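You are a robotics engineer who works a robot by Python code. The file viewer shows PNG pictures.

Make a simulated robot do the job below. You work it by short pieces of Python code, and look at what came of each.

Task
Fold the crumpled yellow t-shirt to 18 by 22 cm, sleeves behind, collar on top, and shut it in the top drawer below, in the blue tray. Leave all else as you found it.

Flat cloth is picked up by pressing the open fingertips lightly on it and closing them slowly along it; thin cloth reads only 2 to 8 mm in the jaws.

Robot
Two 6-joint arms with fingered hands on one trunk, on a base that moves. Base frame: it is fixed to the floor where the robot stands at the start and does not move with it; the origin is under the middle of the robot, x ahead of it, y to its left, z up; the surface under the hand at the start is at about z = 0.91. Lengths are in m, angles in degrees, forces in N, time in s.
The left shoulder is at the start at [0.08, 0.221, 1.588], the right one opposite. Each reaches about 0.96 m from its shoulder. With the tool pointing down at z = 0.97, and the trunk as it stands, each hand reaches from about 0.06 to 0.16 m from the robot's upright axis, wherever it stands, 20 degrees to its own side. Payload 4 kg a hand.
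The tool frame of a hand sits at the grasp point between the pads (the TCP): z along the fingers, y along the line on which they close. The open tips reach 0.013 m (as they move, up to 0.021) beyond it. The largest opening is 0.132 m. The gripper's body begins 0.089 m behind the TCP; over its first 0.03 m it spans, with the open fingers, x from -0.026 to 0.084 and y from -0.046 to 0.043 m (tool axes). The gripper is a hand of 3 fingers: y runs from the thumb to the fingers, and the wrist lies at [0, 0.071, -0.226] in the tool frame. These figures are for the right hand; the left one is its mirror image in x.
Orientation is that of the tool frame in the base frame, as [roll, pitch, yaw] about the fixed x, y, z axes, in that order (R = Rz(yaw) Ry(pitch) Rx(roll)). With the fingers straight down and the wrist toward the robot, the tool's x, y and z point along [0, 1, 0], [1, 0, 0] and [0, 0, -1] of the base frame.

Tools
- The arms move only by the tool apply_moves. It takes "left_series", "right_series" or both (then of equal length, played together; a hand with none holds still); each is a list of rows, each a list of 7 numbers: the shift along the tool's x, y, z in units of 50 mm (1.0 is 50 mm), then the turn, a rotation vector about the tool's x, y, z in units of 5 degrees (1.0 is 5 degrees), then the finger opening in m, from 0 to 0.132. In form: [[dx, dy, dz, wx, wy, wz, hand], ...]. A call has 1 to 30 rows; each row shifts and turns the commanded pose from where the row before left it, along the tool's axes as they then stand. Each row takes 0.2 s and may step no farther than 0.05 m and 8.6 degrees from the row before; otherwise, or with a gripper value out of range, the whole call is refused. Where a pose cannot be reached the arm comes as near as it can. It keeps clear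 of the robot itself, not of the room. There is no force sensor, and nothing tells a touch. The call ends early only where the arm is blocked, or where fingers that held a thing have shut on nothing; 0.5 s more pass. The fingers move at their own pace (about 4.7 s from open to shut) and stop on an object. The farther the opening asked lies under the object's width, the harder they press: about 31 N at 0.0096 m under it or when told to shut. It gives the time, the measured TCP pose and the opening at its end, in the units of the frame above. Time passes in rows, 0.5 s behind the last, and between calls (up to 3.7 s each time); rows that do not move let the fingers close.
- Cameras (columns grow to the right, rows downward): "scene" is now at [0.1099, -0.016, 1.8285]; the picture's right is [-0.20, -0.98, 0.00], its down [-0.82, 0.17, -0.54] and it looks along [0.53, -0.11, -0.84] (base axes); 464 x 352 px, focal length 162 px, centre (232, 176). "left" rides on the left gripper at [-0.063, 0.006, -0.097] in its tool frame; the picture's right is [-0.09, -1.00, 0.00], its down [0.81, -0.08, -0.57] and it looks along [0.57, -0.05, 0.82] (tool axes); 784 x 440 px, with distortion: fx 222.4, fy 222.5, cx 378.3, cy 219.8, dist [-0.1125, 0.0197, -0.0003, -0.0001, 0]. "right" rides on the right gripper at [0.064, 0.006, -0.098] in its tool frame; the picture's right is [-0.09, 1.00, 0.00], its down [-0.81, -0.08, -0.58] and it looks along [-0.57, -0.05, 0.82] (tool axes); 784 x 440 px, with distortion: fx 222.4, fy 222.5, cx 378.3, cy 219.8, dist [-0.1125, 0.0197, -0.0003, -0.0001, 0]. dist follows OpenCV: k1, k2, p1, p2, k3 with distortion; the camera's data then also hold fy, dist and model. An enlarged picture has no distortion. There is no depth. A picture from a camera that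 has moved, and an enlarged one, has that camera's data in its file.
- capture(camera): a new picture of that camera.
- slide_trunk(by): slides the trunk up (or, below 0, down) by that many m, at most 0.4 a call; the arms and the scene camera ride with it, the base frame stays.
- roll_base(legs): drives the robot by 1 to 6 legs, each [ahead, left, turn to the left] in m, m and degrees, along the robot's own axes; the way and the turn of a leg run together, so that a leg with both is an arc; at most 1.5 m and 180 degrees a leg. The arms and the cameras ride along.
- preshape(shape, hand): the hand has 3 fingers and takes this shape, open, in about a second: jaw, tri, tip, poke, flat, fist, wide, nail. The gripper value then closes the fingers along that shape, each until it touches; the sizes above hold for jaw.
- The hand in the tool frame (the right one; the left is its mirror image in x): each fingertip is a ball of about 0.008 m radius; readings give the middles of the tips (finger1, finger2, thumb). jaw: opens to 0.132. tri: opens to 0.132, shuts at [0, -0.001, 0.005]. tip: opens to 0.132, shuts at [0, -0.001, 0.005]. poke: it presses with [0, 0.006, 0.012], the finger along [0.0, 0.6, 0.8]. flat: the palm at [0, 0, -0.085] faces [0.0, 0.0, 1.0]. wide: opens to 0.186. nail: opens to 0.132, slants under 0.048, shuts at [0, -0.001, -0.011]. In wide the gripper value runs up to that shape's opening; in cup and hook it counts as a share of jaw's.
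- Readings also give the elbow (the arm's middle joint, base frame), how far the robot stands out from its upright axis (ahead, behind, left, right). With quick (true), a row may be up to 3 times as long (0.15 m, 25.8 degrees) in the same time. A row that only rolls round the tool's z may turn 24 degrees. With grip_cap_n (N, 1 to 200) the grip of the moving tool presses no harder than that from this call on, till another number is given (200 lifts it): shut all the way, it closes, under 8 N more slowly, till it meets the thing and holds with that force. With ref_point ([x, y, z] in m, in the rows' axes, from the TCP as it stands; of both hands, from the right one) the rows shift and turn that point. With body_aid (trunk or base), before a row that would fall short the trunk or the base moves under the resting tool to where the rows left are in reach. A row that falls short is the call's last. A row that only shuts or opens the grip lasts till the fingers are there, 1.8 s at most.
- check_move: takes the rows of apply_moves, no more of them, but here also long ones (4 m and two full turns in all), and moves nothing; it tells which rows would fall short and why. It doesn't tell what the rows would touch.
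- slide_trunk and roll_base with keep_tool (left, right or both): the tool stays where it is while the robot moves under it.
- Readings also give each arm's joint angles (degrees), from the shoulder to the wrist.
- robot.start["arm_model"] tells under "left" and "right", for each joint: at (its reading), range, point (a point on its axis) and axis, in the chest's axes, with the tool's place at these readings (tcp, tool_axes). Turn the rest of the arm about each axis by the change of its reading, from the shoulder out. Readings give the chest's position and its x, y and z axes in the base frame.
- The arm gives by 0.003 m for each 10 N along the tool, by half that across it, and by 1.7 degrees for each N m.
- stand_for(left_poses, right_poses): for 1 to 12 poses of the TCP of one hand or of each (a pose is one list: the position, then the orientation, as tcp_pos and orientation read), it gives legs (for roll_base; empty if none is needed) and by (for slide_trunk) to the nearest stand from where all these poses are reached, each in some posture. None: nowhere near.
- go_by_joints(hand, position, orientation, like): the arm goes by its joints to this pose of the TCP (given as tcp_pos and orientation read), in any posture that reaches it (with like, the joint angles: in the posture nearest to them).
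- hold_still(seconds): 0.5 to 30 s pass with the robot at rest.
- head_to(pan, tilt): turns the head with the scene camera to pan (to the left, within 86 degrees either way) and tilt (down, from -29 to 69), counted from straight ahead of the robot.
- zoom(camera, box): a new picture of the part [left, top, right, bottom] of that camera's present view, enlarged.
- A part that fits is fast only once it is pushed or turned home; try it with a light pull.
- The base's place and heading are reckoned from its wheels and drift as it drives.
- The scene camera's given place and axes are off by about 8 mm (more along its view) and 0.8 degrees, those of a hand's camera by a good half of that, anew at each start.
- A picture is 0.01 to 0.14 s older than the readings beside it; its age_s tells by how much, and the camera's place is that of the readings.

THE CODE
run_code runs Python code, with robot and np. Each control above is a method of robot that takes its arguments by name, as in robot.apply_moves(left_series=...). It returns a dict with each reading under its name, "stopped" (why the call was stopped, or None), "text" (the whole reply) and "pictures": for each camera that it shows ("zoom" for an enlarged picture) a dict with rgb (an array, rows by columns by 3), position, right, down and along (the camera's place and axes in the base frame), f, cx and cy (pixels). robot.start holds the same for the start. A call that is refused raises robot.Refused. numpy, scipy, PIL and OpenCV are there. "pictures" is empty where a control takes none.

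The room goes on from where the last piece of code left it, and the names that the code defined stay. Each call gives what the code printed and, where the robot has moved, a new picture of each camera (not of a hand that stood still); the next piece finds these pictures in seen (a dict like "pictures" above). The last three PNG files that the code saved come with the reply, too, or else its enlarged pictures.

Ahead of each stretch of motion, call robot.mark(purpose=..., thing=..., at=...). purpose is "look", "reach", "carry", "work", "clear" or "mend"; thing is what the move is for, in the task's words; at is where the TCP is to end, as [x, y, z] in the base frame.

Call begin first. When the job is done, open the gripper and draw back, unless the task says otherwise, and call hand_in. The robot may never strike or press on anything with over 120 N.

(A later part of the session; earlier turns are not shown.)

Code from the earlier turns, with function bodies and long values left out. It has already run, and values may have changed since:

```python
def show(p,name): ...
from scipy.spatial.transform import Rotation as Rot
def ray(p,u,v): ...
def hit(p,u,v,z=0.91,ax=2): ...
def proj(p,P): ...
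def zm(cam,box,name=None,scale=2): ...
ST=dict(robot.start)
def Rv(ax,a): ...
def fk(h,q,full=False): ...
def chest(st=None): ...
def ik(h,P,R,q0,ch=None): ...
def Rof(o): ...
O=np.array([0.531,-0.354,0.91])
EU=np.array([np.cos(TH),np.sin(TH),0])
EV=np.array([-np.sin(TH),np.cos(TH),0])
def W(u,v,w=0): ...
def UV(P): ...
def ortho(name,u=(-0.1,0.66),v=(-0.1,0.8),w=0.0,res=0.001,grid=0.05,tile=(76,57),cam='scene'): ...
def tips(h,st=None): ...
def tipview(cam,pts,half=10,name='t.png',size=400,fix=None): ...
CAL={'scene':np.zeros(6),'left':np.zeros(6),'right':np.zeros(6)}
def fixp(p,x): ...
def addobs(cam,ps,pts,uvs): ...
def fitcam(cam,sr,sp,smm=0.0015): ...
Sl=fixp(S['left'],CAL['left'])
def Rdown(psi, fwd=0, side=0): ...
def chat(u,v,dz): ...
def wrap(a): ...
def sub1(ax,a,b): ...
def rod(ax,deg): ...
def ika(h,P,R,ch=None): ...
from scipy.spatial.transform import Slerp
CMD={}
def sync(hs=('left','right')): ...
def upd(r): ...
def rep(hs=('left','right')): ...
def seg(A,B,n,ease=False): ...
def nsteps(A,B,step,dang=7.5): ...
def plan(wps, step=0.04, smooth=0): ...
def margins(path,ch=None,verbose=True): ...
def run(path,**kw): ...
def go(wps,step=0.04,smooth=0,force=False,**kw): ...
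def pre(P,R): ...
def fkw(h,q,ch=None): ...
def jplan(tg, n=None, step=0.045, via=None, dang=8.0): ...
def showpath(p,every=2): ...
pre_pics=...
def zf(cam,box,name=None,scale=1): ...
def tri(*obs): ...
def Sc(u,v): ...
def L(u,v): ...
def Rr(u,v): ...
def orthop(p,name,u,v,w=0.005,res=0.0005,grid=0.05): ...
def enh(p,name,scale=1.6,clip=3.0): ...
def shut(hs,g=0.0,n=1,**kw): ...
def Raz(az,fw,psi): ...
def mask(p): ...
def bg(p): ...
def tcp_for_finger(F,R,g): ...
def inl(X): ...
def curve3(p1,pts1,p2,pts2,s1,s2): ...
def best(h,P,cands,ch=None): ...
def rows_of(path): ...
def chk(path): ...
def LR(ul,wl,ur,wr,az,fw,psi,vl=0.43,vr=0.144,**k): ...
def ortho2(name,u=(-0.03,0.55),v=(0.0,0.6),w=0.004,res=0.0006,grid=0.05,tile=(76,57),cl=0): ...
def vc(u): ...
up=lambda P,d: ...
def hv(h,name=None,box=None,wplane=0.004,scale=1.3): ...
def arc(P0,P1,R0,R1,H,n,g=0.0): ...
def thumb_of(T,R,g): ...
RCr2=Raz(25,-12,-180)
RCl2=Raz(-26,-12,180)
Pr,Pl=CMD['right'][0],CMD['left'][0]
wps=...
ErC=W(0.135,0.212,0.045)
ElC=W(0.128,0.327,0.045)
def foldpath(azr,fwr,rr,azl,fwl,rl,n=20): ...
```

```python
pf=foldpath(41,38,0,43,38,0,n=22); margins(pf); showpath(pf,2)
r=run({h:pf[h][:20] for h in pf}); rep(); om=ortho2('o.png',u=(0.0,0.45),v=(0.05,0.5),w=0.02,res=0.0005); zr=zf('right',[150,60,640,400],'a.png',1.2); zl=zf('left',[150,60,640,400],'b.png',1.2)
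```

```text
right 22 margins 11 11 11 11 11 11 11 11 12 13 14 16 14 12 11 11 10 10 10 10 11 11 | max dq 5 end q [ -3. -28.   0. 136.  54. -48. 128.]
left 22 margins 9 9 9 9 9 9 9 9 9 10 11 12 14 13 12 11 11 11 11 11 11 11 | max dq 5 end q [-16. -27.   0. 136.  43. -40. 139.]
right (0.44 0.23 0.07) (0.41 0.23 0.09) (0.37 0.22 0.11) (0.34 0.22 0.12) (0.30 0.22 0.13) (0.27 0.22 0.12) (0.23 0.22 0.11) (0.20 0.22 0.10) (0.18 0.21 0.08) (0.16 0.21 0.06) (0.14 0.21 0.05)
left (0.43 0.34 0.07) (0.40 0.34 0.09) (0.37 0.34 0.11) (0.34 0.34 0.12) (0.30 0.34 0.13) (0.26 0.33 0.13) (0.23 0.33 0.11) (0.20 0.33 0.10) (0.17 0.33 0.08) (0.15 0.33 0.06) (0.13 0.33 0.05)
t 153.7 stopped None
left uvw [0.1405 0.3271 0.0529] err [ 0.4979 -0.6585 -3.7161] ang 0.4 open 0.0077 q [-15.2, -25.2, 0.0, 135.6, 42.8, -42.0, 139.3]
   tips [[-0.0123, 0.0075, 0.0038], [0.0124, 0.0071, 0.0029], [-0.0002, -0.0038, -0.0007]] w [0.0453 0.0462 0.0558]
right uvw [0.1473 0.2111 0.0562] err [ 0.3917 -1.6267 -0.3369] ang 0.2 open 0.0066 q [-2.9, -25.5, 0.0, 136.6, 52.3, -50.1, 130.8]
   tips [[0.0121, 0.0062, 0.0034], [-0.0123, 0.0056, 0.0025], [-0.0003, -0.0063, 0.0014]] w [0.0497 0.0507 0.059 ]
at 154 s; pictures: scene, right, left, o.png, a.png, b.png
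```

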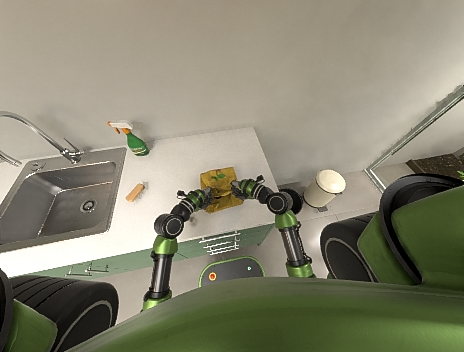

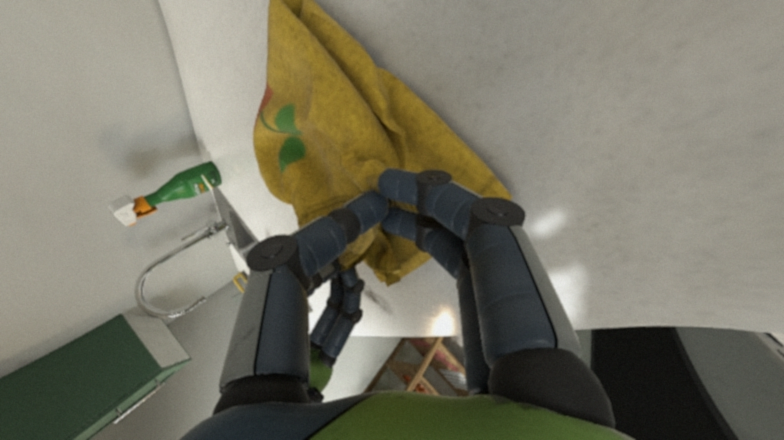

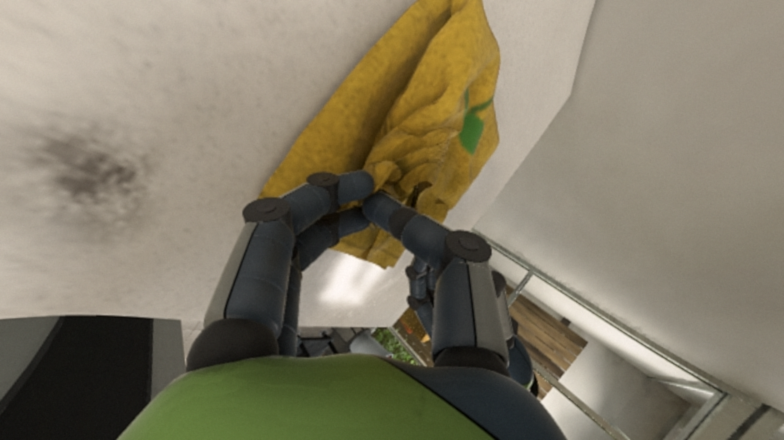

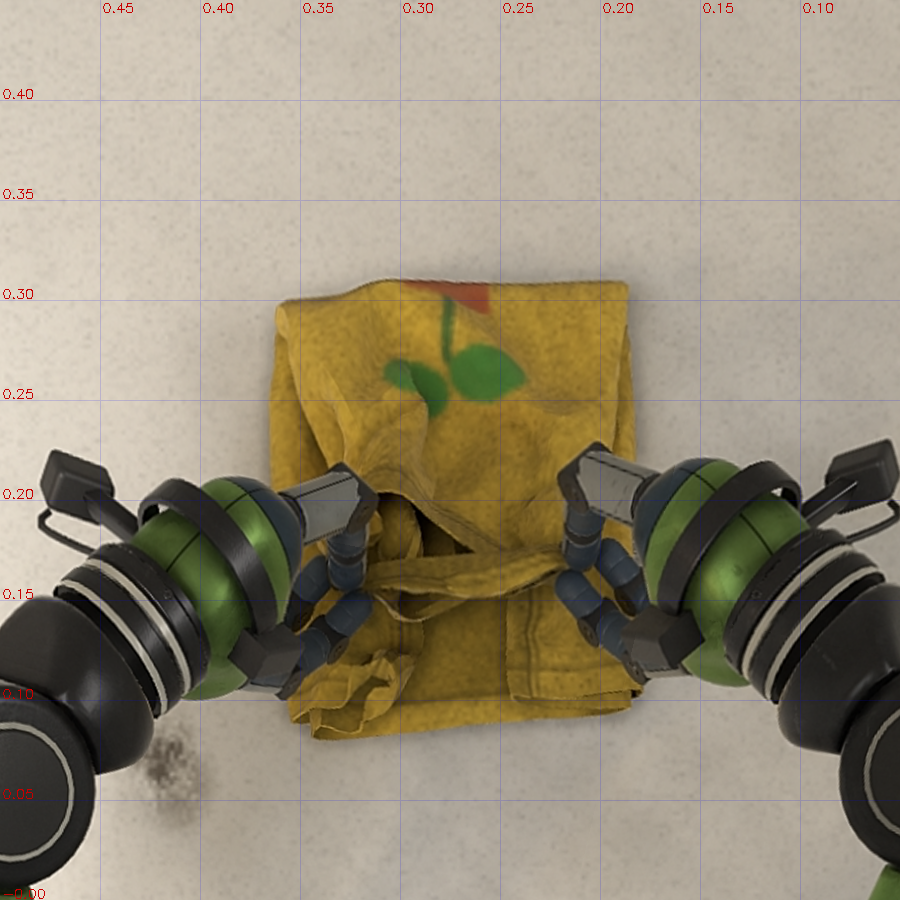

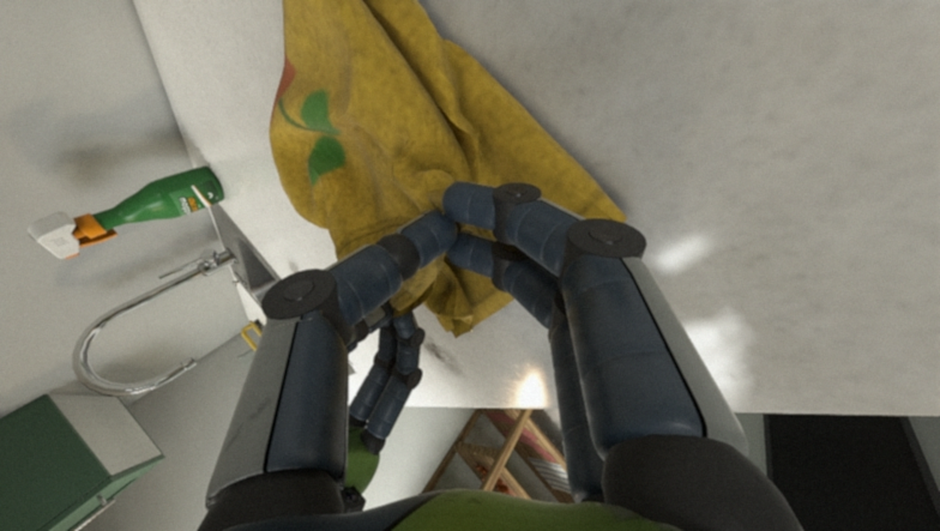

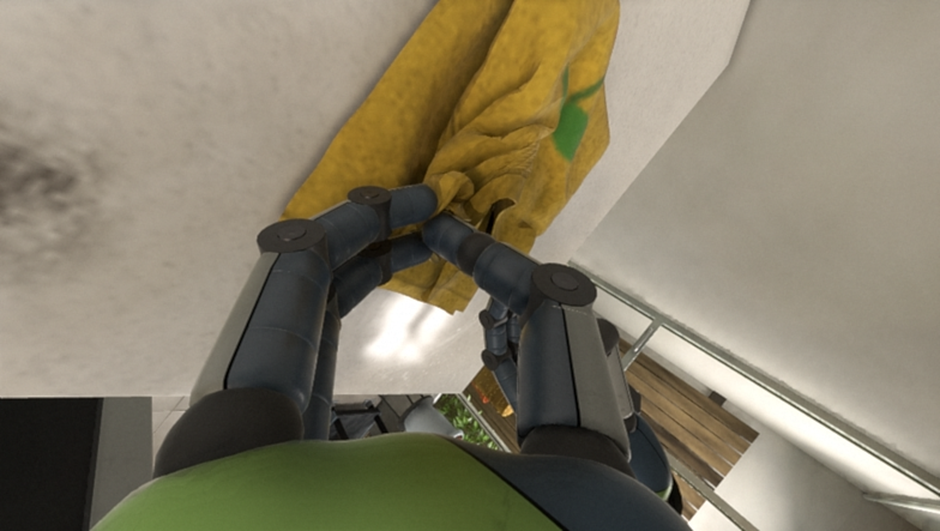

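```python
sync()
Rr_,Rl_=pf['right'][-1][1],pf['left'][-1][1]
Er,El=W(0.136,0.211,0.041),W(0.128,0.329,0.043)
r=go([dict(right=(Er,Rr_,0),left=(El,Rl_,0),step=0.008)])
robot.mark(purpose='clear',thing='yellow t-shirt',at=[float(x) for x in W(0.08,0.1,0.1)])
wps=[dict(right=(up(Er,0.003),None,0.024),left=(up(El,0.003),None,0.024),n=4),dict(right=(W(0.10,0.195,0.054),None,0.03),left=(W(0.092,0.345,0.056),None,0.03),step=0.011),dict(right=(W(0.10,0.11,0.10),Raz(62,32,-180),0.04),left=(W(0.10,0.44,0.10),Raz(-62,32,180),0.04),step=0.035)]
p=plan(wps,smooth=1); ok=margins(p); ok2,t=chk(p); print(ok2,t)
if ok2:
    r=run(p); rep(); om=ortho2('o.png',u=(0.0,0.45),v=(0.05,0.5),w=0.015,res=0.0005)
```

```text
left 3 margins 12 12 12 | max dq 1 end q [-15. -27.   0. 135.  44. -41. 138.]
right 3 margins 11 12 12 | max dq 1 end q [ -3. -27.   0. 135.  55. -48. 127.]
t 154.9 stopped None
left uvw [0.1275 0.3281 0.043 ] err [-0.5887 -0.8181 -0.    ] ang 0.4 open 0.0077 q [-15.9, -27.8, 0.0, 135.4, 44.2, -39.5, 137.2]
   tips [[-0.0123, 0.0075, 0.0038], [0.0124, 0.0071, 0.0029], [-0.0002, -0.0038, -0.0007]] w [0.0354 0.0363 0.0459]
right uvw [0.1353 0.2112 0.0413] err [-0.7105  0.2718  0.3   ] ang 0.4 open 0.0066 q [-2.7, -28.3, 0.0, 135.5, 55.5, -47.7, 126.6]
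   tips [[0.0121, 0.0062, 0.0034], [-0.0123, 0.0056, 0.0025], [-0.0003, -0.0063, 0.0014]] w [0.0347 0.0359 0.0441]
left 11 margins 12 12 12 11 10 9 8 6 5 5 6 | max dq 18 end q [ 20. -15.   0. 141.  71. -94. 126.]
right 11 margins 12 12 12 11 10 9 8 6 6 7 9 | max dq 18 end q [  28.  -12.    0.  138.   76. -101.  124.]
False right hand would fall short: row 9, 10, 11 (row 9: the arm would meet the robot's body; short by 0.005 m and 2.0 degrees; another posture of the arm reaches the last pose; with body_aid the robot looks for a place from which the rows are in reach)
left fingertips at the last pose, as now bent (base frame): [[0.686, 0.081, 1.003], [0.663, 0.073, 1.003], [0.677, 0.07, 1.013]]
right fingertips at the last pose, as now bent (base frame): [[0.65, -0.265, 1.004], [0.63, -0.251, 1.004], [0.645, -0.251, 1.012]]
at 155 s; pictures: scene, right, left
```

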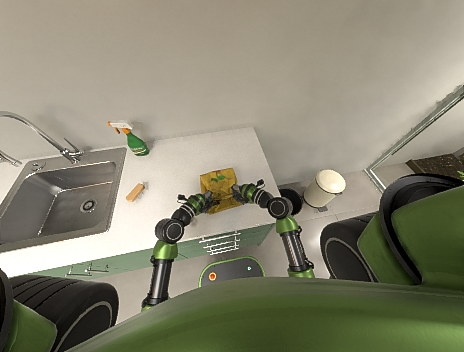

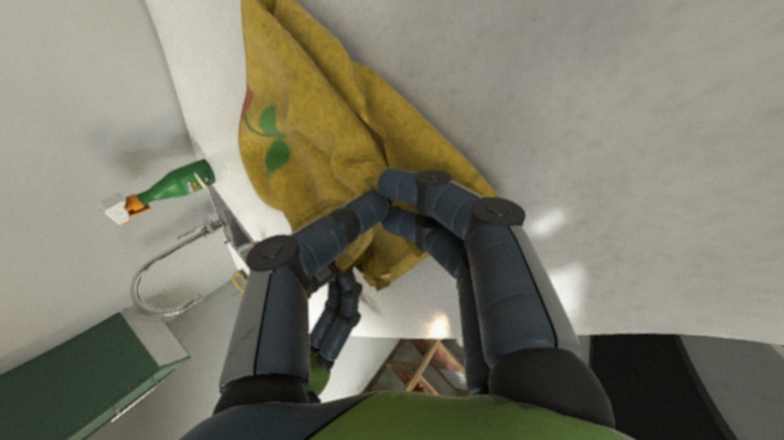

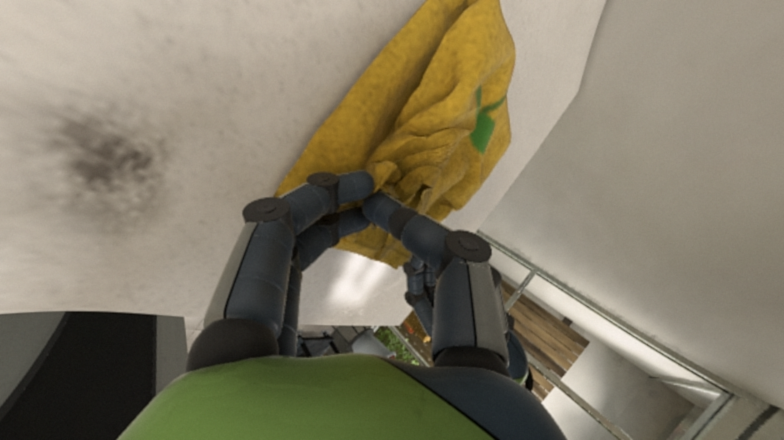

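```python
wps=[dict(right=(up(Er,0.003),None,0.024),left=(up(El,0.003),None,0.024),n=4),dict(right=(W(0.10,0.195,0.054),None,0.03),left=(W(0.092,0.345,0.056),None,0.03),step=0.011),dict(right=(W(0.11,0.125,0.09),Raz(36,30,-180),0.04),left=(W(0.11,0.42,0.09),Raz(-40,30,180),0.04),step=0.03)]
p=plan(wps,smooth=1); ok=margins(p); ok2,t=chk(p); print(ok2,t)
if ok2:
    r=run(p); rep(); om=ortho2('o.png',u=(0.0,0.45),v=(0.05,0.5),w=0.015,res=0.0005)
```

```text
left 11 margins 12 12 12 11 10 9 8 6 4 2 0 | max dq 9 end q [  5. -25.   0. 147.  46. -67. 139.]
right 11 margins 12 12 12 11 10 9 8 7 4 2 0 | max dq 7 end q [ 16. -25.   0. 147.  51. -72. 135.]
False left hand would fall short: row 11 (row 11: joint 3 at its end (1 is at the shoulder); short by 0.01 m and 1.0 degrees; the last pose is in reach with the trunk moved by 0.05 m; with body_aid the robot looks for a place from which the rows are in reach)
right hand would fall short: row 11 (row 11: the arm would meet the robot's body; short by 0.014 m and 2.0 degrees; the last pose is in reach with the trunk moved by 0.2 m; with body_aid the robot looks for a place from which the rows are in reach)
left fingertips at the last pose, as now bent (base frame): [[0.69, 0.064, 0.994], [0.672, 0.047, 0.994], [0.686, 0.05, 1.003]]
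right fingertips at the last pose, as now bent (base frame): [[0.656, -0.254, 0.994], [0.644, -0.233, 0.994], [0.658, -0.239, 1.002]]
at 155 s; pictures: scene
```

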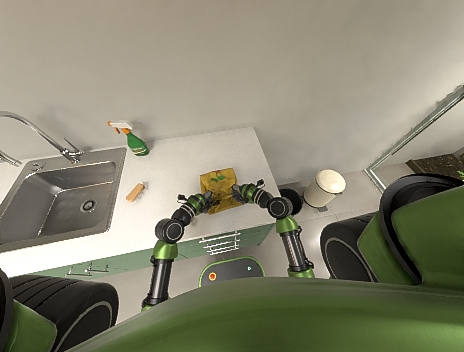

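```python
wps=[dict(right=(up(Er,0.003),None,0.024),left=(up(El,0.003),None,0.024),n=4),dict(right=(W(0.10,0.195,0.054),None,0.03),left=(W(0.092,0.345,0.056),None,0.03),step=0.011),dict(right=(W(0.125,0.16,0.085),Raz(44,30,-180),0.035),left=(W(0.115,0.38,0.085),Raz(-46,30,180),0.035),step=0.025),dict(right=(W(0.19,0.115,0.095),Raz(50,18,-180),0.04),left=(W(0.18,0.43,0.095),Raz(-50,18,180),0.04),step=0.03)]
p=plan(wps,smooth=1); ok=margins(p); ok2,t=chk(p); print(ok2,t)
if ok2:
    r=run(p); rep(); om=ortho2('o.png',u=(0.0,0.45),v=(0.05,0.5),w=0.015,res=0.0005)
```

```text
left 14 margins 12 12 12 11 10 9 8 6 5 4 3 5 8 12 | max dq 9 end q [  4.  -2.   0. 135.  43. -90. 144.]
right 14 margins 12 12 12 11 10 9 8 7 5 4 5 7 11 15 | max dq 8 end q [ 11.   0.   0. 132.  48. -94. 140.]
True every row is in reach
left fingertips at the last pose, as now bent (base frame): [[0.761, 0.066, 1.0], [0.741, 0.053, 1.0], [0.757, 0.052, 1.007]]
right fingertips at the last pose, as now bent (base frame): [[0.737, -0.272, 1.0], [0.72, -0.254, 1.0], [0.736, -0.255, 1.006]]
t 159.2 stopped None
left uvw [0.1801 0.4299 0.0952] err [ 0.0388 -0.1293  0.2   ] ang 0.1 open 0.0394 q [4.0, -2.9, 0.0, 136.1, 43.3, -89.8, 143.9]
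   tips [[-0.0122, 0.0281, 0.0049], [0.0127, 0.0285, 0.0043], [0.0002, -0.0289, 0.0036]] w [0.0818 0.0823 0.1008]
right uvw [0.19   0.1149 0.0948] err [ 0.0201 -0.1096 -0.2   ] ang 0.2 open 0.0382 q [11.8, -0.4, 0.0, 133.4, 48.7, -93.7, 139.7]
   tips [[0.0115, 0.0276, 0.0057], [-0.0124, 0.0277, 0.0055], [0.0008, -0.029, 0.0042]] w [0.0807 0.0809 0.0999]
at 159 s; pictures: scene, right, left, o.png
```

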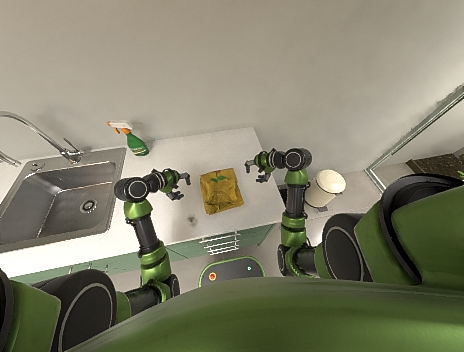

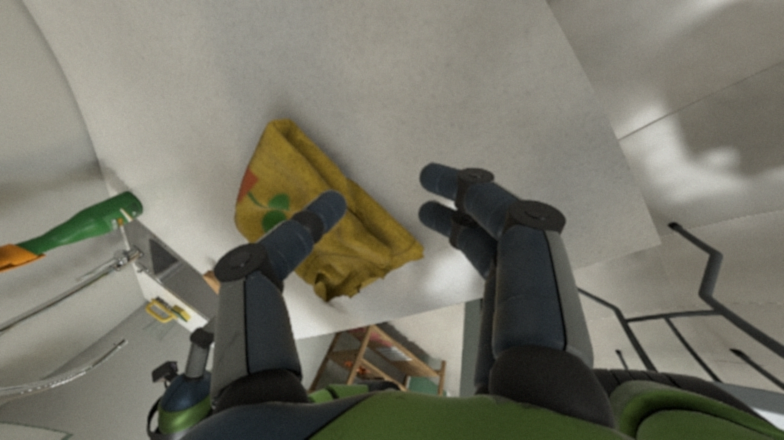

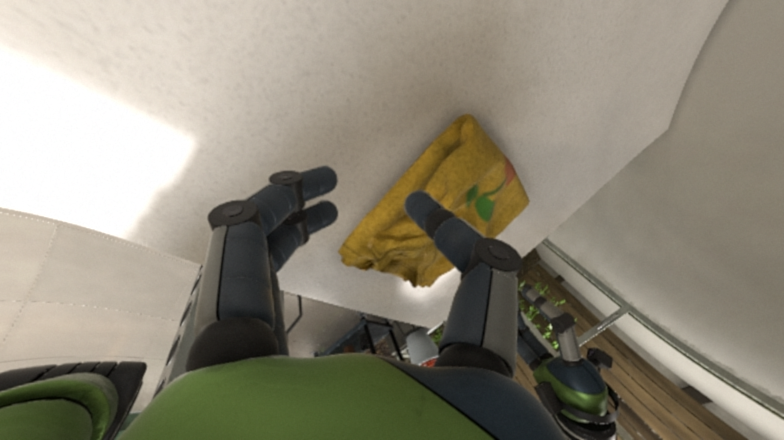

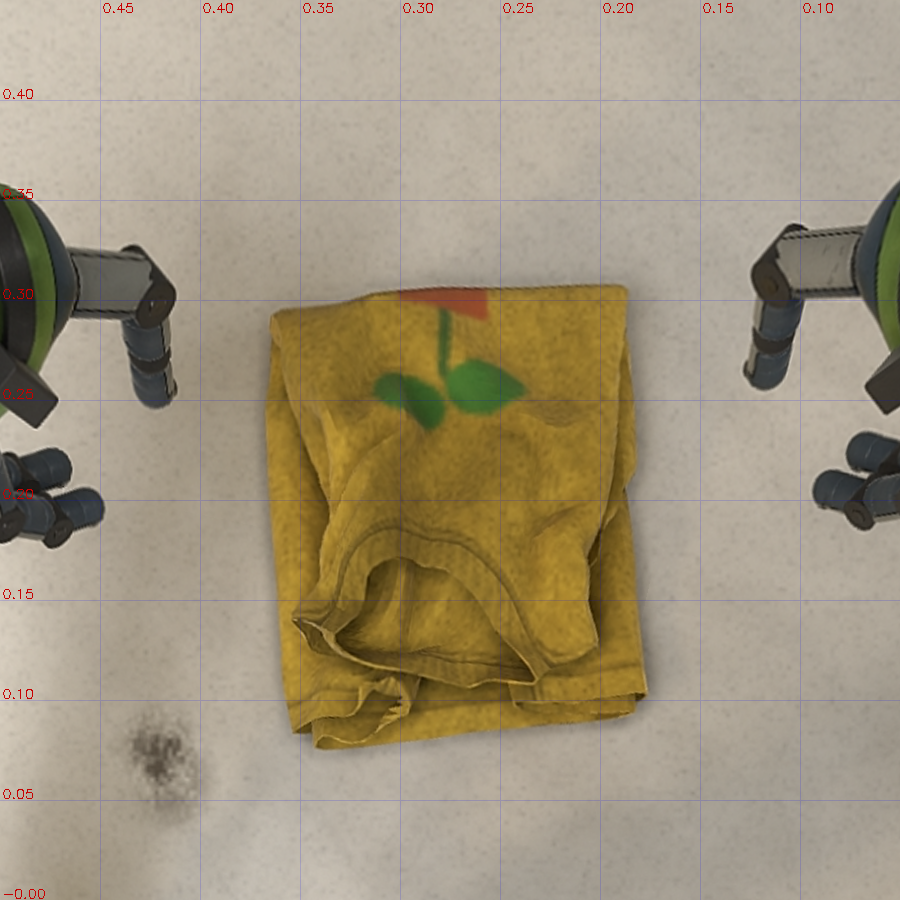

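```python
zl=zf('left',[325,105,540,300],'a.png',1.8); zr=zf('right',[220,110,440,310],'b.png',1.8); zs=zf('scene',[194,162,250,218]); enh(zs,'c.png',2.5,1.5)
```

```text
at 159 s; pictures: a.png, b.png, c.png
```

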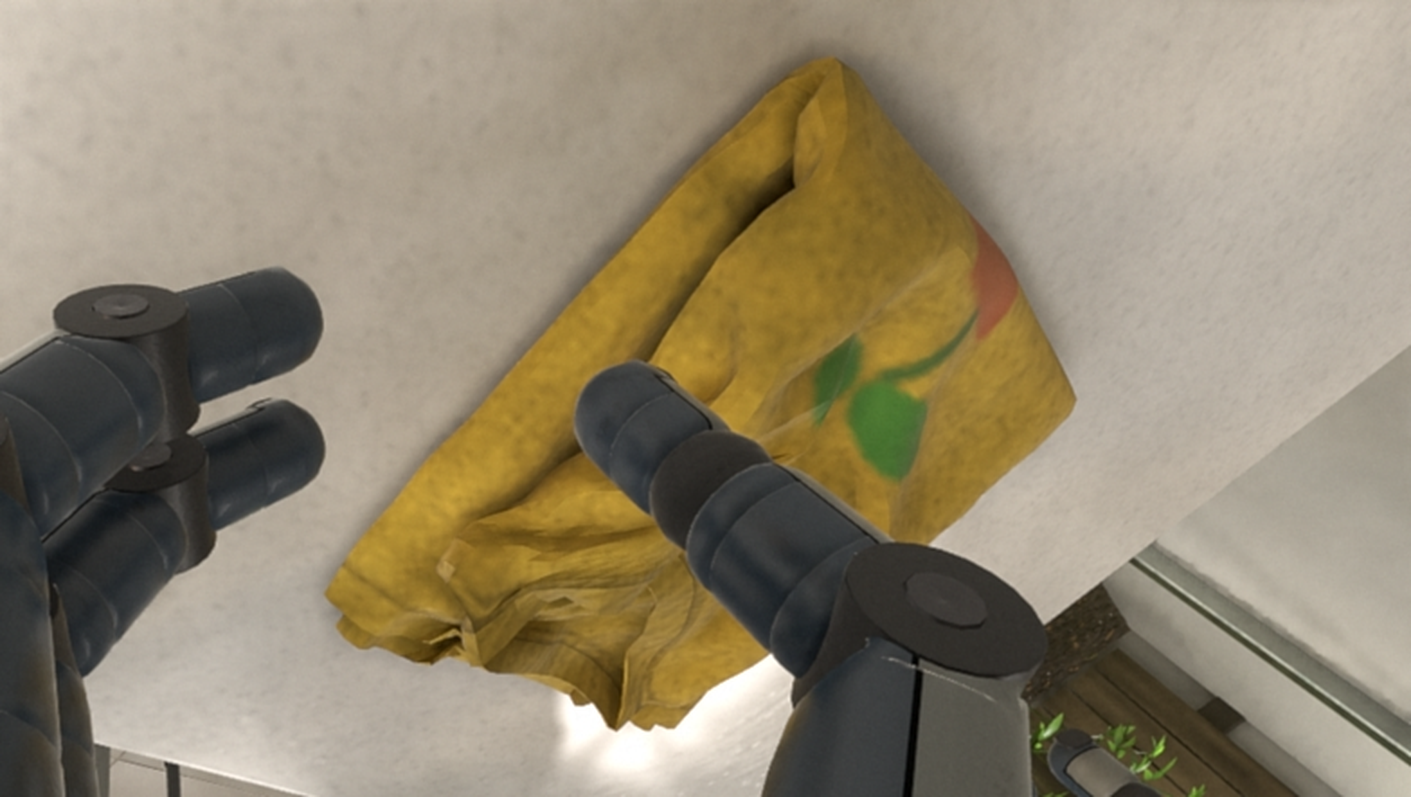

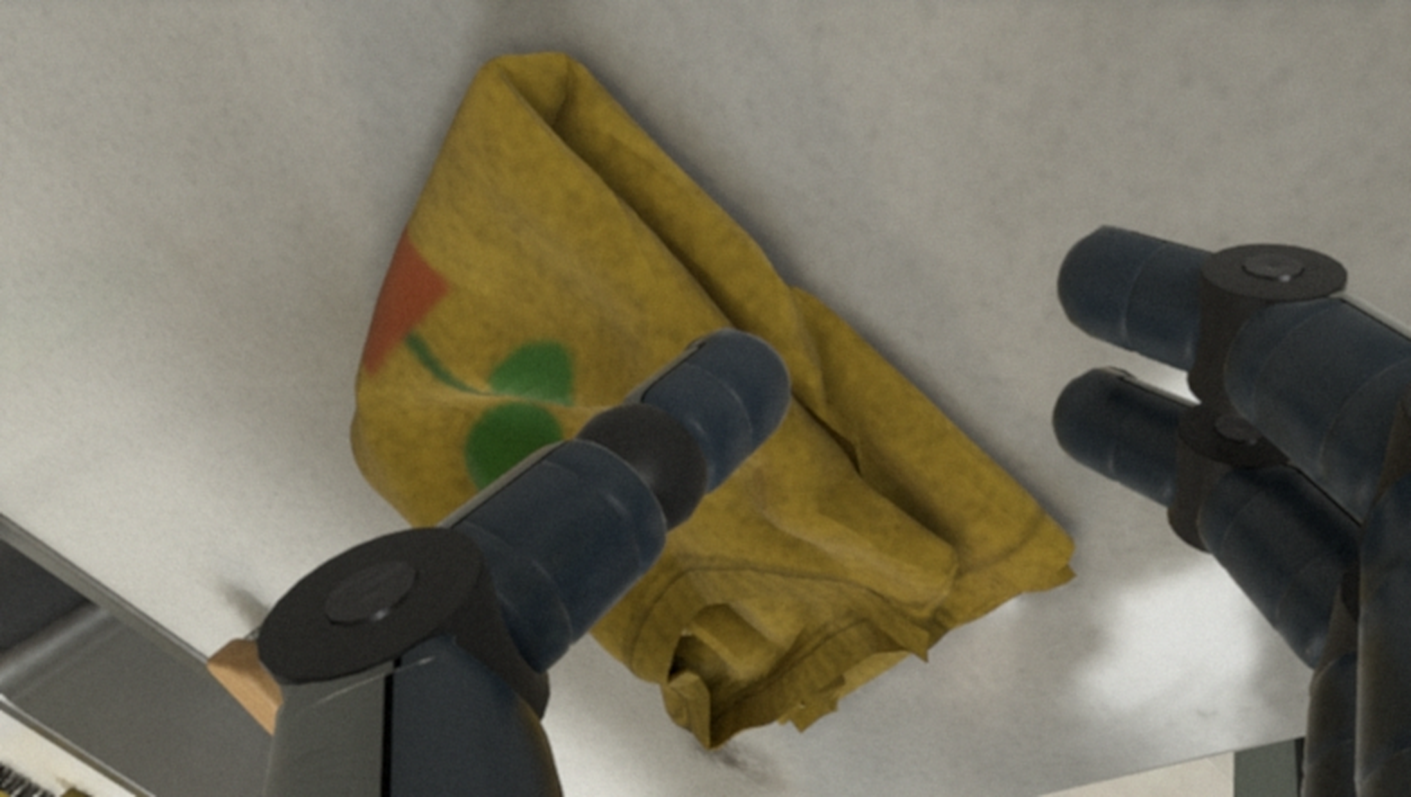

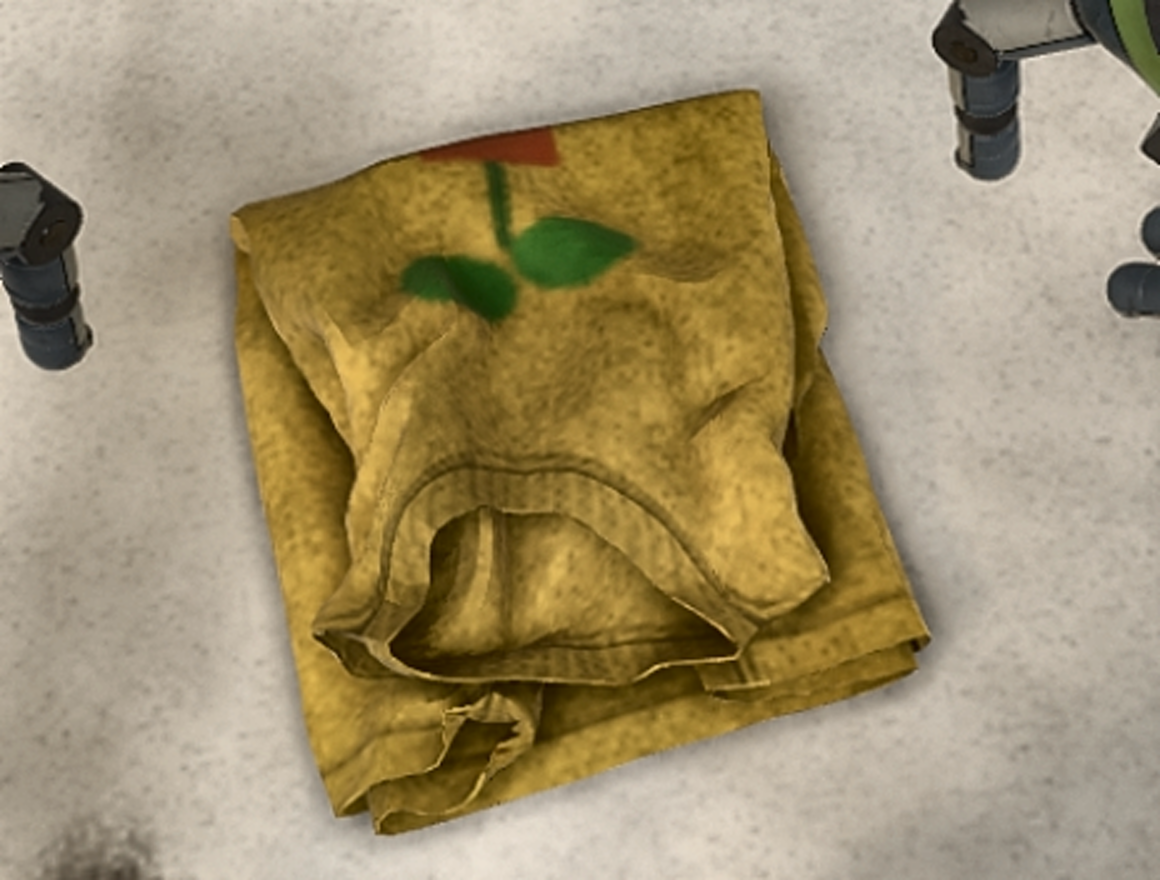

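```python
def L(u,v): return (zl,u/1.8,v/1.8)
def Rr(u,v): return (zr,u/1.8,v/1.8)
for k,o in dict(Lsh=[Sc(315,633),L(445,570)],leaf=[Sc(510,255),L(880,378),Rr(480,392)],leaftip=[Sc(637,243),L(897,478),Rr(572,342)],pot=[Sc(558,163),L(980,337),Rr(447,287)],farL=[Sc(235,212),L(835,60)],farR=[Sc(758,92),Rr(495,58),L(1075,398)],Rsh=[Sc(828,580),Rr(955,555)],collarR=[Sc(738,657),Rr(927,660),L(620,727)],hemL=[Sc(336,815),L(327,597)],hemL2=[Sc(380,833),L(340,630)],hemR=[Sc(930,637),Rr(1073,545)],hemR2=[Sc(917,668),Rr(1073,577)],neck=[Sc(487,510),Rr(690,600)]).items():
    X,e=tri(*o); print(k,UV(X),e)
# column of the robot, from the early left picture
pl0=fixp(pre_pics['left'],CAL['left']); pr0=fixp(pre_pics['right'],CAL['right'])
X,e=tri((pl0,406,303),(pr0,381,221)); print('column front corner (robot frame at start)',X,e)
X,e=tri((pl0,455,301),(pr0,427,200)); print(X,e)
X,e=tri((pl0,404,260),(pr0,355,191)); print('estop',X,e)
print('base front',hit(pl0,430,238,X[2]))
```

```text
Lsh [0.1282 0.3532 0.0354] [3.3, 3.3]
leaf [0.2504 0.2796 0.0295] [2.4, 2.8, 3.9]
leaftip [0.2396 0.237  0.031 ] [4.2, 6.0, 2.7]
pot [0.2799 0.2586 0.0269] [2.5, 1.7, 1.4]
farL [0.2897 0.3634 0.0138] [3.4, 3.4]
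farR [0.2985 0.1886 0.0221] [1.7, 1.6, 0.9]
Rsh [0.1226 0.2014 0.0208] [1.7, 1.7]
collarR [0.1    0.2327 0.0308] [1.8, 2.4, 1.0]
hemL [0.0856 0.3556 0.0069] [2.0, 2.0]
hemL2 [0.0773 0.3437 0.0085] [1.9, 1.9]
hemR [0.1029 0.1745 0.0114] [1.9, 1.9]
hemR2 [0.0937 0.181  0.0132] [1.5, 1.5]
neck [0.1597 0.2963 0.0304] [2.4, 2.4]
Traceback (most recent call last):
  File "code87", line 6, in <module>
    pl0=fixp(pre_pics['left'],CAL['left']); pr0=fixp(pre_pics['right'],CAL['right'])
             ~~~~~~~~^^^^^^^^
KeyError: 'left'
at 159 s; pictures: none, as the robot has not moved
```

```python
for zz in (0.2,0.25,0.3): print('column',hit(Sl,545,112,zz),hit(Sl,582,10,zz))
c,C=chest(); print(UV(c))
for U in (-0.52,-0.58,-0.62):
  for dz in (0,-0.08):
    ch=(c+(U-UV(c)[0])*EU+[0,0,dz],C); print('U',U,'dz',dz)
    for name,seq in (('level',[(0,88),(-0.1,88),(-0.2,88),(-0.3,88),(-0.38,88)]),('pitch',[(0,88),(-0.1,80),(-0.2,62),(-0.3,48),(-0.38,40)])):
        print('  ',name,[(int(m),int(q[0]),int(q[1])) for q,m in [ika('left',W(u,0.365,-0.101),Raz(0,fw,0),ch)[0] for u,fw in seq]])
    print('   pick',[int(ika(h,W(0.11,v,0.02),Raz(s*25,12,s*-180),ch)[0][1]) for h,v,s in (('right',0.215,1),('left',0.325,-1))],'lift',[int(ika(h,W(0.05,v,0.25),Raz(s*40,20,s*-180),ch)[0][1]) for h,v,s in (('right',0.215,1),('left',0.325,-1))],'place',[int(ika(h,W(-0.27,v,-0.11),Raz(s*45,20,s*-180),ch)[0][1]) for h,v,s in (('right',0.25,1),('left',0.36,-1))])
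```

```text
column [-0.1179  0.1253  0.2   ] [-0.099 -0.157  0.2  ]
column [-0.0807  0.1225  0.25  ] [-0.063 -0.142  0.25 ]
column [-0.0435  0.1196  0.3   ] [-0.0269 -0.1271  0.3   ]
[-0.2821  0.2946  0.458 ]
U -0.52 dz 0
   level [(51, -34, -14), (40, -51, -25), (25, -81, -31), (-10, -117, -28), (-29, -136, -21)]
   pitch [(51, -34, -14), (40, -48, -25), (27, -62, -32), (19, -80, -36), (7, -99, -36)]
   pick [5, 0] lift [5, 3] place [-7, 13]
U -0.52 dz -0.08
   level [(38, -34, -17), (30, -51, -28), (25, -81, -35), (-10, -117, -32), (-29, -136, -24)]
   pitch [(38, -34, -17), (26, -48, -27), (13, -62, -33), (6, -80, -35), (4, -99, -35)]
   pick [2, -1] lift [0, -1] place [-7, 6]
U -0.58 dz 0
   level [(58, -28, -7), (46, -39, -19), (37, -61, -28), (9, -97, -31), (-16, -123, -27)]
   pitch [(58, -28, -7), (45, -37, -19), (30, -47, -27), (21, -60, -32), (17, -77, -35)]
   pick [7, 2] lift [8, 6] place [23, 23]
U -0.58 dz -0.08
   level [(45, -28, -9), (35, -39, -22), (29, -61, -32), (9, -97, -35), (-16, -123, -30)]
   pitch [(45, -28, -9), (30, -37, -20), (16, -47, -27), (8, -60, -31), (4, -77, -34)]
   pick [4, 0] lift [4, 2] place [10, 9]
U -0.62 dz 0
   level [(64, -25, -1), (51, -34, -14), (40, -51, -25), (25, -81, -31), (-4, -111, -29)]
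   pitch [(64, -25, -1), (49, -32, -14), (33, -40, -22), (23, -50, -29), (18, -63, -33)]
   pick [9, 4] lift [11, 8] place [26, 26]
U -0.62 dz -0.08
   level [(50, -25, -4), (38, -34, -17), (30, -51, -28), (25, -81, -35), (-4, -111, -33)]
   pitch [(50, -25, -4), (34, -32, -15), (19, -40, -22), (10, -50, -27), (5, -63, -32)]
   pick [6, 2] lift [6, 4] place [13, 12]
at 159 s; pictures: none, as the robot has not moved
```

```python
HG=W(0.004,0.362,-0.101)
robot.mark(purpose='reach',thing='handle of the top drawer',at=[float(x) for x in HG])
r=upd(robot.roll_base(legs=[[-0.338,0,0]])); sync(); rep(); print(UV(ST['chest position']),ST['robot x, y, heading'])
RD=Raz(0,88,0)
p=jplan(dict(left=(HG-0.065*EU,RD,0.045))); ok=margins(p); showpath(p); ok2,t=chk(p); print(ok2,t)
print([UV(P+R@np.array([0,0.06,-0.03])).round(2).tolist() for P,R,g in p['left'][::2]])
```

```text
t 165.6 stopped stopped in leg 1: the robot was blocked (the scanner: something stands in the base's way); the commanded pose is now the measured one
left uvw [-0.1166  0.4294  0.0952] err [0. 0. 0.] ang 0.0 open 0.0394 q [3.9, -2.9, 0.0, 136.1, 43.2, -89.6, 143.9]
   tips [[-0.0122, 0.0281, 0.0049], [0.0127, 0.0285, 0.0043], [0.0002, -0.0289, 0.0036]] w [0.0818 0.0822 0.1008]
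right uvw [-0.1073  0.1146  0.0949] err [0. 0. 0.] ang 0.0 open 0.0382 q [11.8, -0.4, 0.0, 133.3, 48.7, -93.5, 139.7]
   tips [[0.0115, 0.0276, 0.0057], [-0.0124, 0.0277, 0.0055], [0.0008, -0.029, 0.0042]] w [0.0808 0.081  0.1   ]
[-0.5798  0.2955  0.458 ] [-0.0131, 0.0014, -6.1]
left 20 margins 15 18 21 23 26 28 30 33 35 37 39 41 42 44 46 48 49 51 52 51 | max dq 6 end q [-35. -15.   0.  93. -39. -43.  56.]
left (-0.10 0.44 0.07) (-0.08 0.45 0.02) (-0.06 0.46 -0.01) (-0.05 0.47 -0.04) (-0.05 0.47 -0.05) (-0.04 0.47 -0.06) (-0.04 0.45 -0.07) (-0.04 0.43 -0.07) (-0.04 0.41 -0.08) (-0.05 0.38 -0.09)
True every row is in reach
left fingertips at the last pose, as now bent (base frame): [[0.512, 0.0, 0.837], [0.515, 0.024, 0.837], [0.511, 0.012, 0.78]]
[[-0.14, 0.49, 0.08], [-0.12, 0.5, 0.04], [-0.1, 0.51, 0.02], [-0.09, 0.51, 0.0], [-0.08, 0.51, -0.0], [-0.07, 0.5, -0.01], [-0.06, 0.48, -0.01], [-0.06, 0.45, -0.01], [-0.07, 0.42, -0.02], [-0.08, 0.38, -0.03]]
at 166 s; pictures: scene, right, left
```

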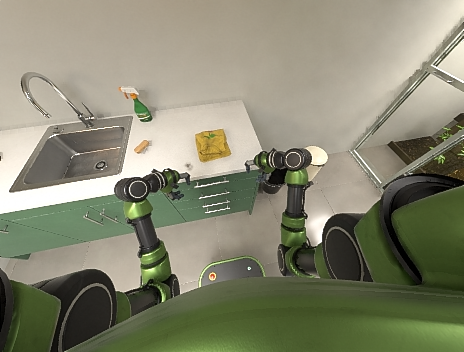

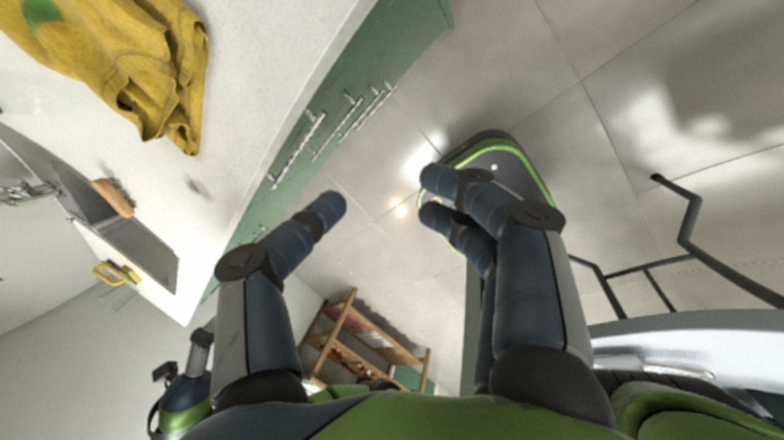

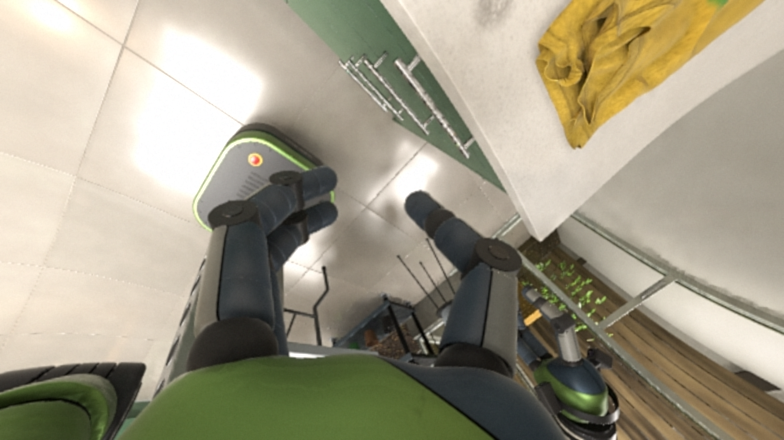

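```python
zl=zf('left',[320,0,560,170],'a.png',1.5); zr=zf('right',[150,80,400,240],'b.png',1.5); zb=zf('right',[480,120,784,400],'c.png',1.2)
```

```text
at 166 s; pictures: a.png, b.png, c.png
```

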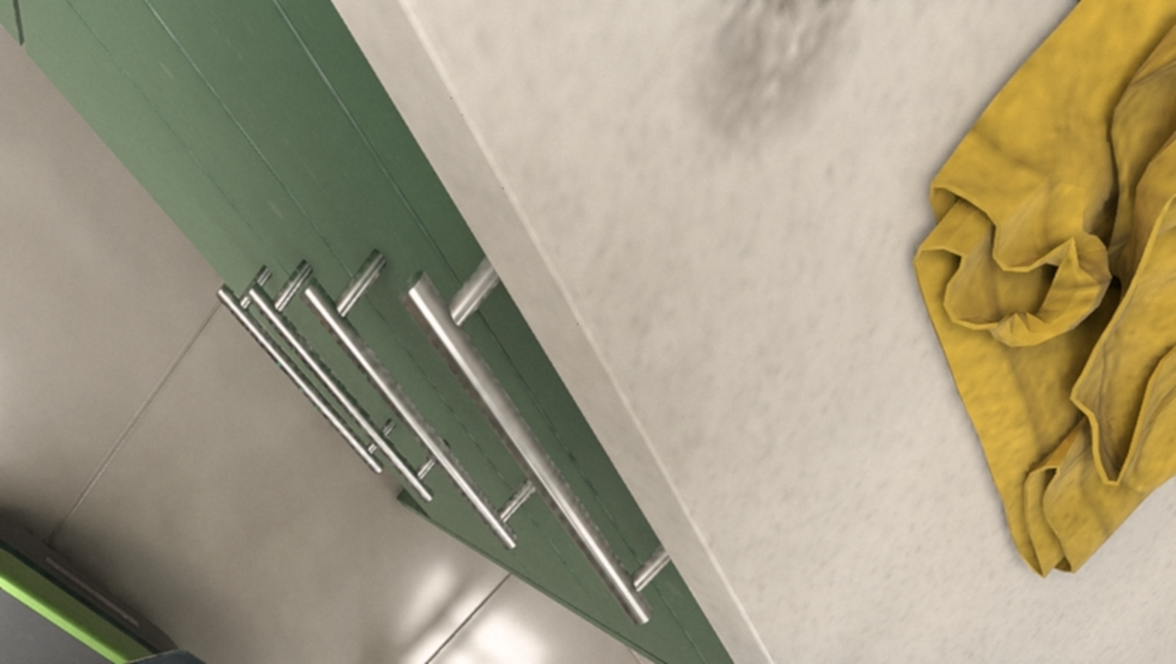

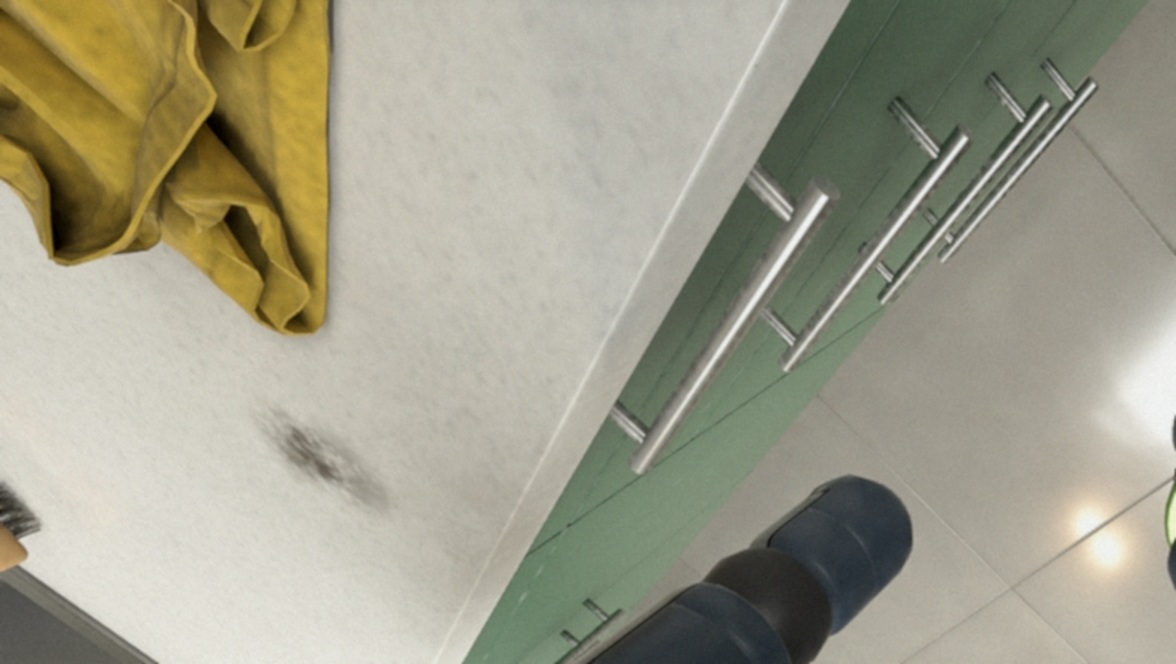

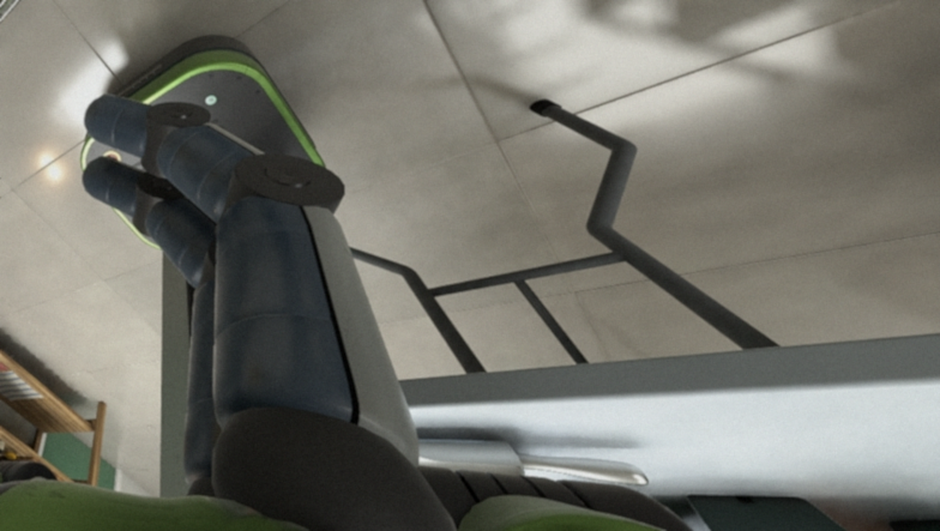

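```python
def L(u,v): return (zl,u/1.5,v/1.5)
def Rr(u,v): return (zr,u/1.5,v/1.5)
for k,o in dict(h1L=[L(417,283),Rr(638,467)],h1R=[L(643,620),Rr(824,189)],h2post=[L(379,257),Rr(768,314)],h2postR=[L(530,487),Rr(895,105)],h2L=[L(310,288),Rr(786,367)],hemL2=[L(918,255),Rr(305,335)]).items():
    X,e=tri(*o); print(k,UV(X),e)
print('slab underside',UV(hit(*L(500,275),O[2]-0.025)),UV(hit(*L(500,275),O[2]-0.03)),UV(hit(*L(520,190),O[2]+0.001)))
```

```text
h1L [ 0.0005  0.4162 -0.1039] [0.6, 0.6]
h1R [ 0.0012  0.2163 -0.1043] [0.5, 0.5]
h2post [ 0.0336  0.3977 -0.2532] [4.1, 4.1]
h2postR [ 0.0359  0.2356 -0.2524] [2.6, 2.6]
h2L [ 0.0002  0.4155 -0.2503] [0.5, 0.5]
hemL2 [0.0824 0.3457 0.0065] [2.0, 2.0]
slab underside [-0.0038  0.4224 -0.025 ] [-0.0018  0.4206 -0.03  ] [-0.0008  0.4406  0.001 ]
at 166 s; pictures: none, as the robot has not moved
```

```python
HG=W(0.006,0.358,-0.1025)
p0=jplan(dict(left=(HG-0.06*EU,RD,0.04))); m=p0['left'][len(p0['left'])//2]
p=jplan(dict(left=(HG-0.06*EU,RD,0.04)),via={'left':(m[0]-0.04*EU-0.02*EV,m[1])}); ok=margins(p); showpath(p); ok2,t=chk(p); print(ok2)
pts=np.array([[0,-0.06,-0.03],[0,0.06,-0.03],[0,-0.035,0.013],[0,0.035,0.013],[-0.09,0,-0.09],[-0.075,0,-0.075]])
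print('max u of hand',np.round([max(UV(P+R@x)[0] for x in pts) for P,R,g in p['left']],3))
if ok and ok2:
    r=run(p); rep(['left']); zl=zf('left',[200,60,580,320],'a.png',1.3); zr=zf('right',[180,80,430,280],'b.png',1.3)
```

```text
left 20 margins 15 17 20 22 24 26 28 30 32 34 36 37 39 42 44 46 48 50 52 53 | max dq 7 end q [-35. -13.   0.  91. -39. -43.  56.]
left (-0.11 0.43 0.06) (-0.10 0.44 0.01) (-0.09 0.44 -0.02) (-0.09 0.45 -0.04) (-0.08 0.45 -0.05) (-0.08 0.45 -0.06) (-0.07 0.43 -0.07) (-0.06 0.41 -0.07) (-0.06 0.39 -0.08) (-0.06 0.37 -0.09)
True
max u of hand [-0.059 -0.055 -0.053 -0.052 -0.053 -0.055 -0.057 -0.061 -0.065 -0.064 -0.062 -0.059 -0.057 -0.055 -0.053 -0.05  -0.047 -0.045 -0.043 -0.04 ]
t 170.3 stopped None
left uvw [-0.0543  0.3576 -0.1028] err [-0.317  -0.3834 -0.3   ] ang 0.2 open 0.0394 q [-35.0, -14.0, 0.0, 91.9, -39.2, -42.8, 56.0]
   tips [[-0.0122, 0.0281, 0.0049], [0.0127, 0.0285, 0.0043], [0.0002, -0.0289, 0.0036]] w [-0.0749 -0.0744 -0.1318]
at 170 s; pictures: scene, left, a.png, b.png
```

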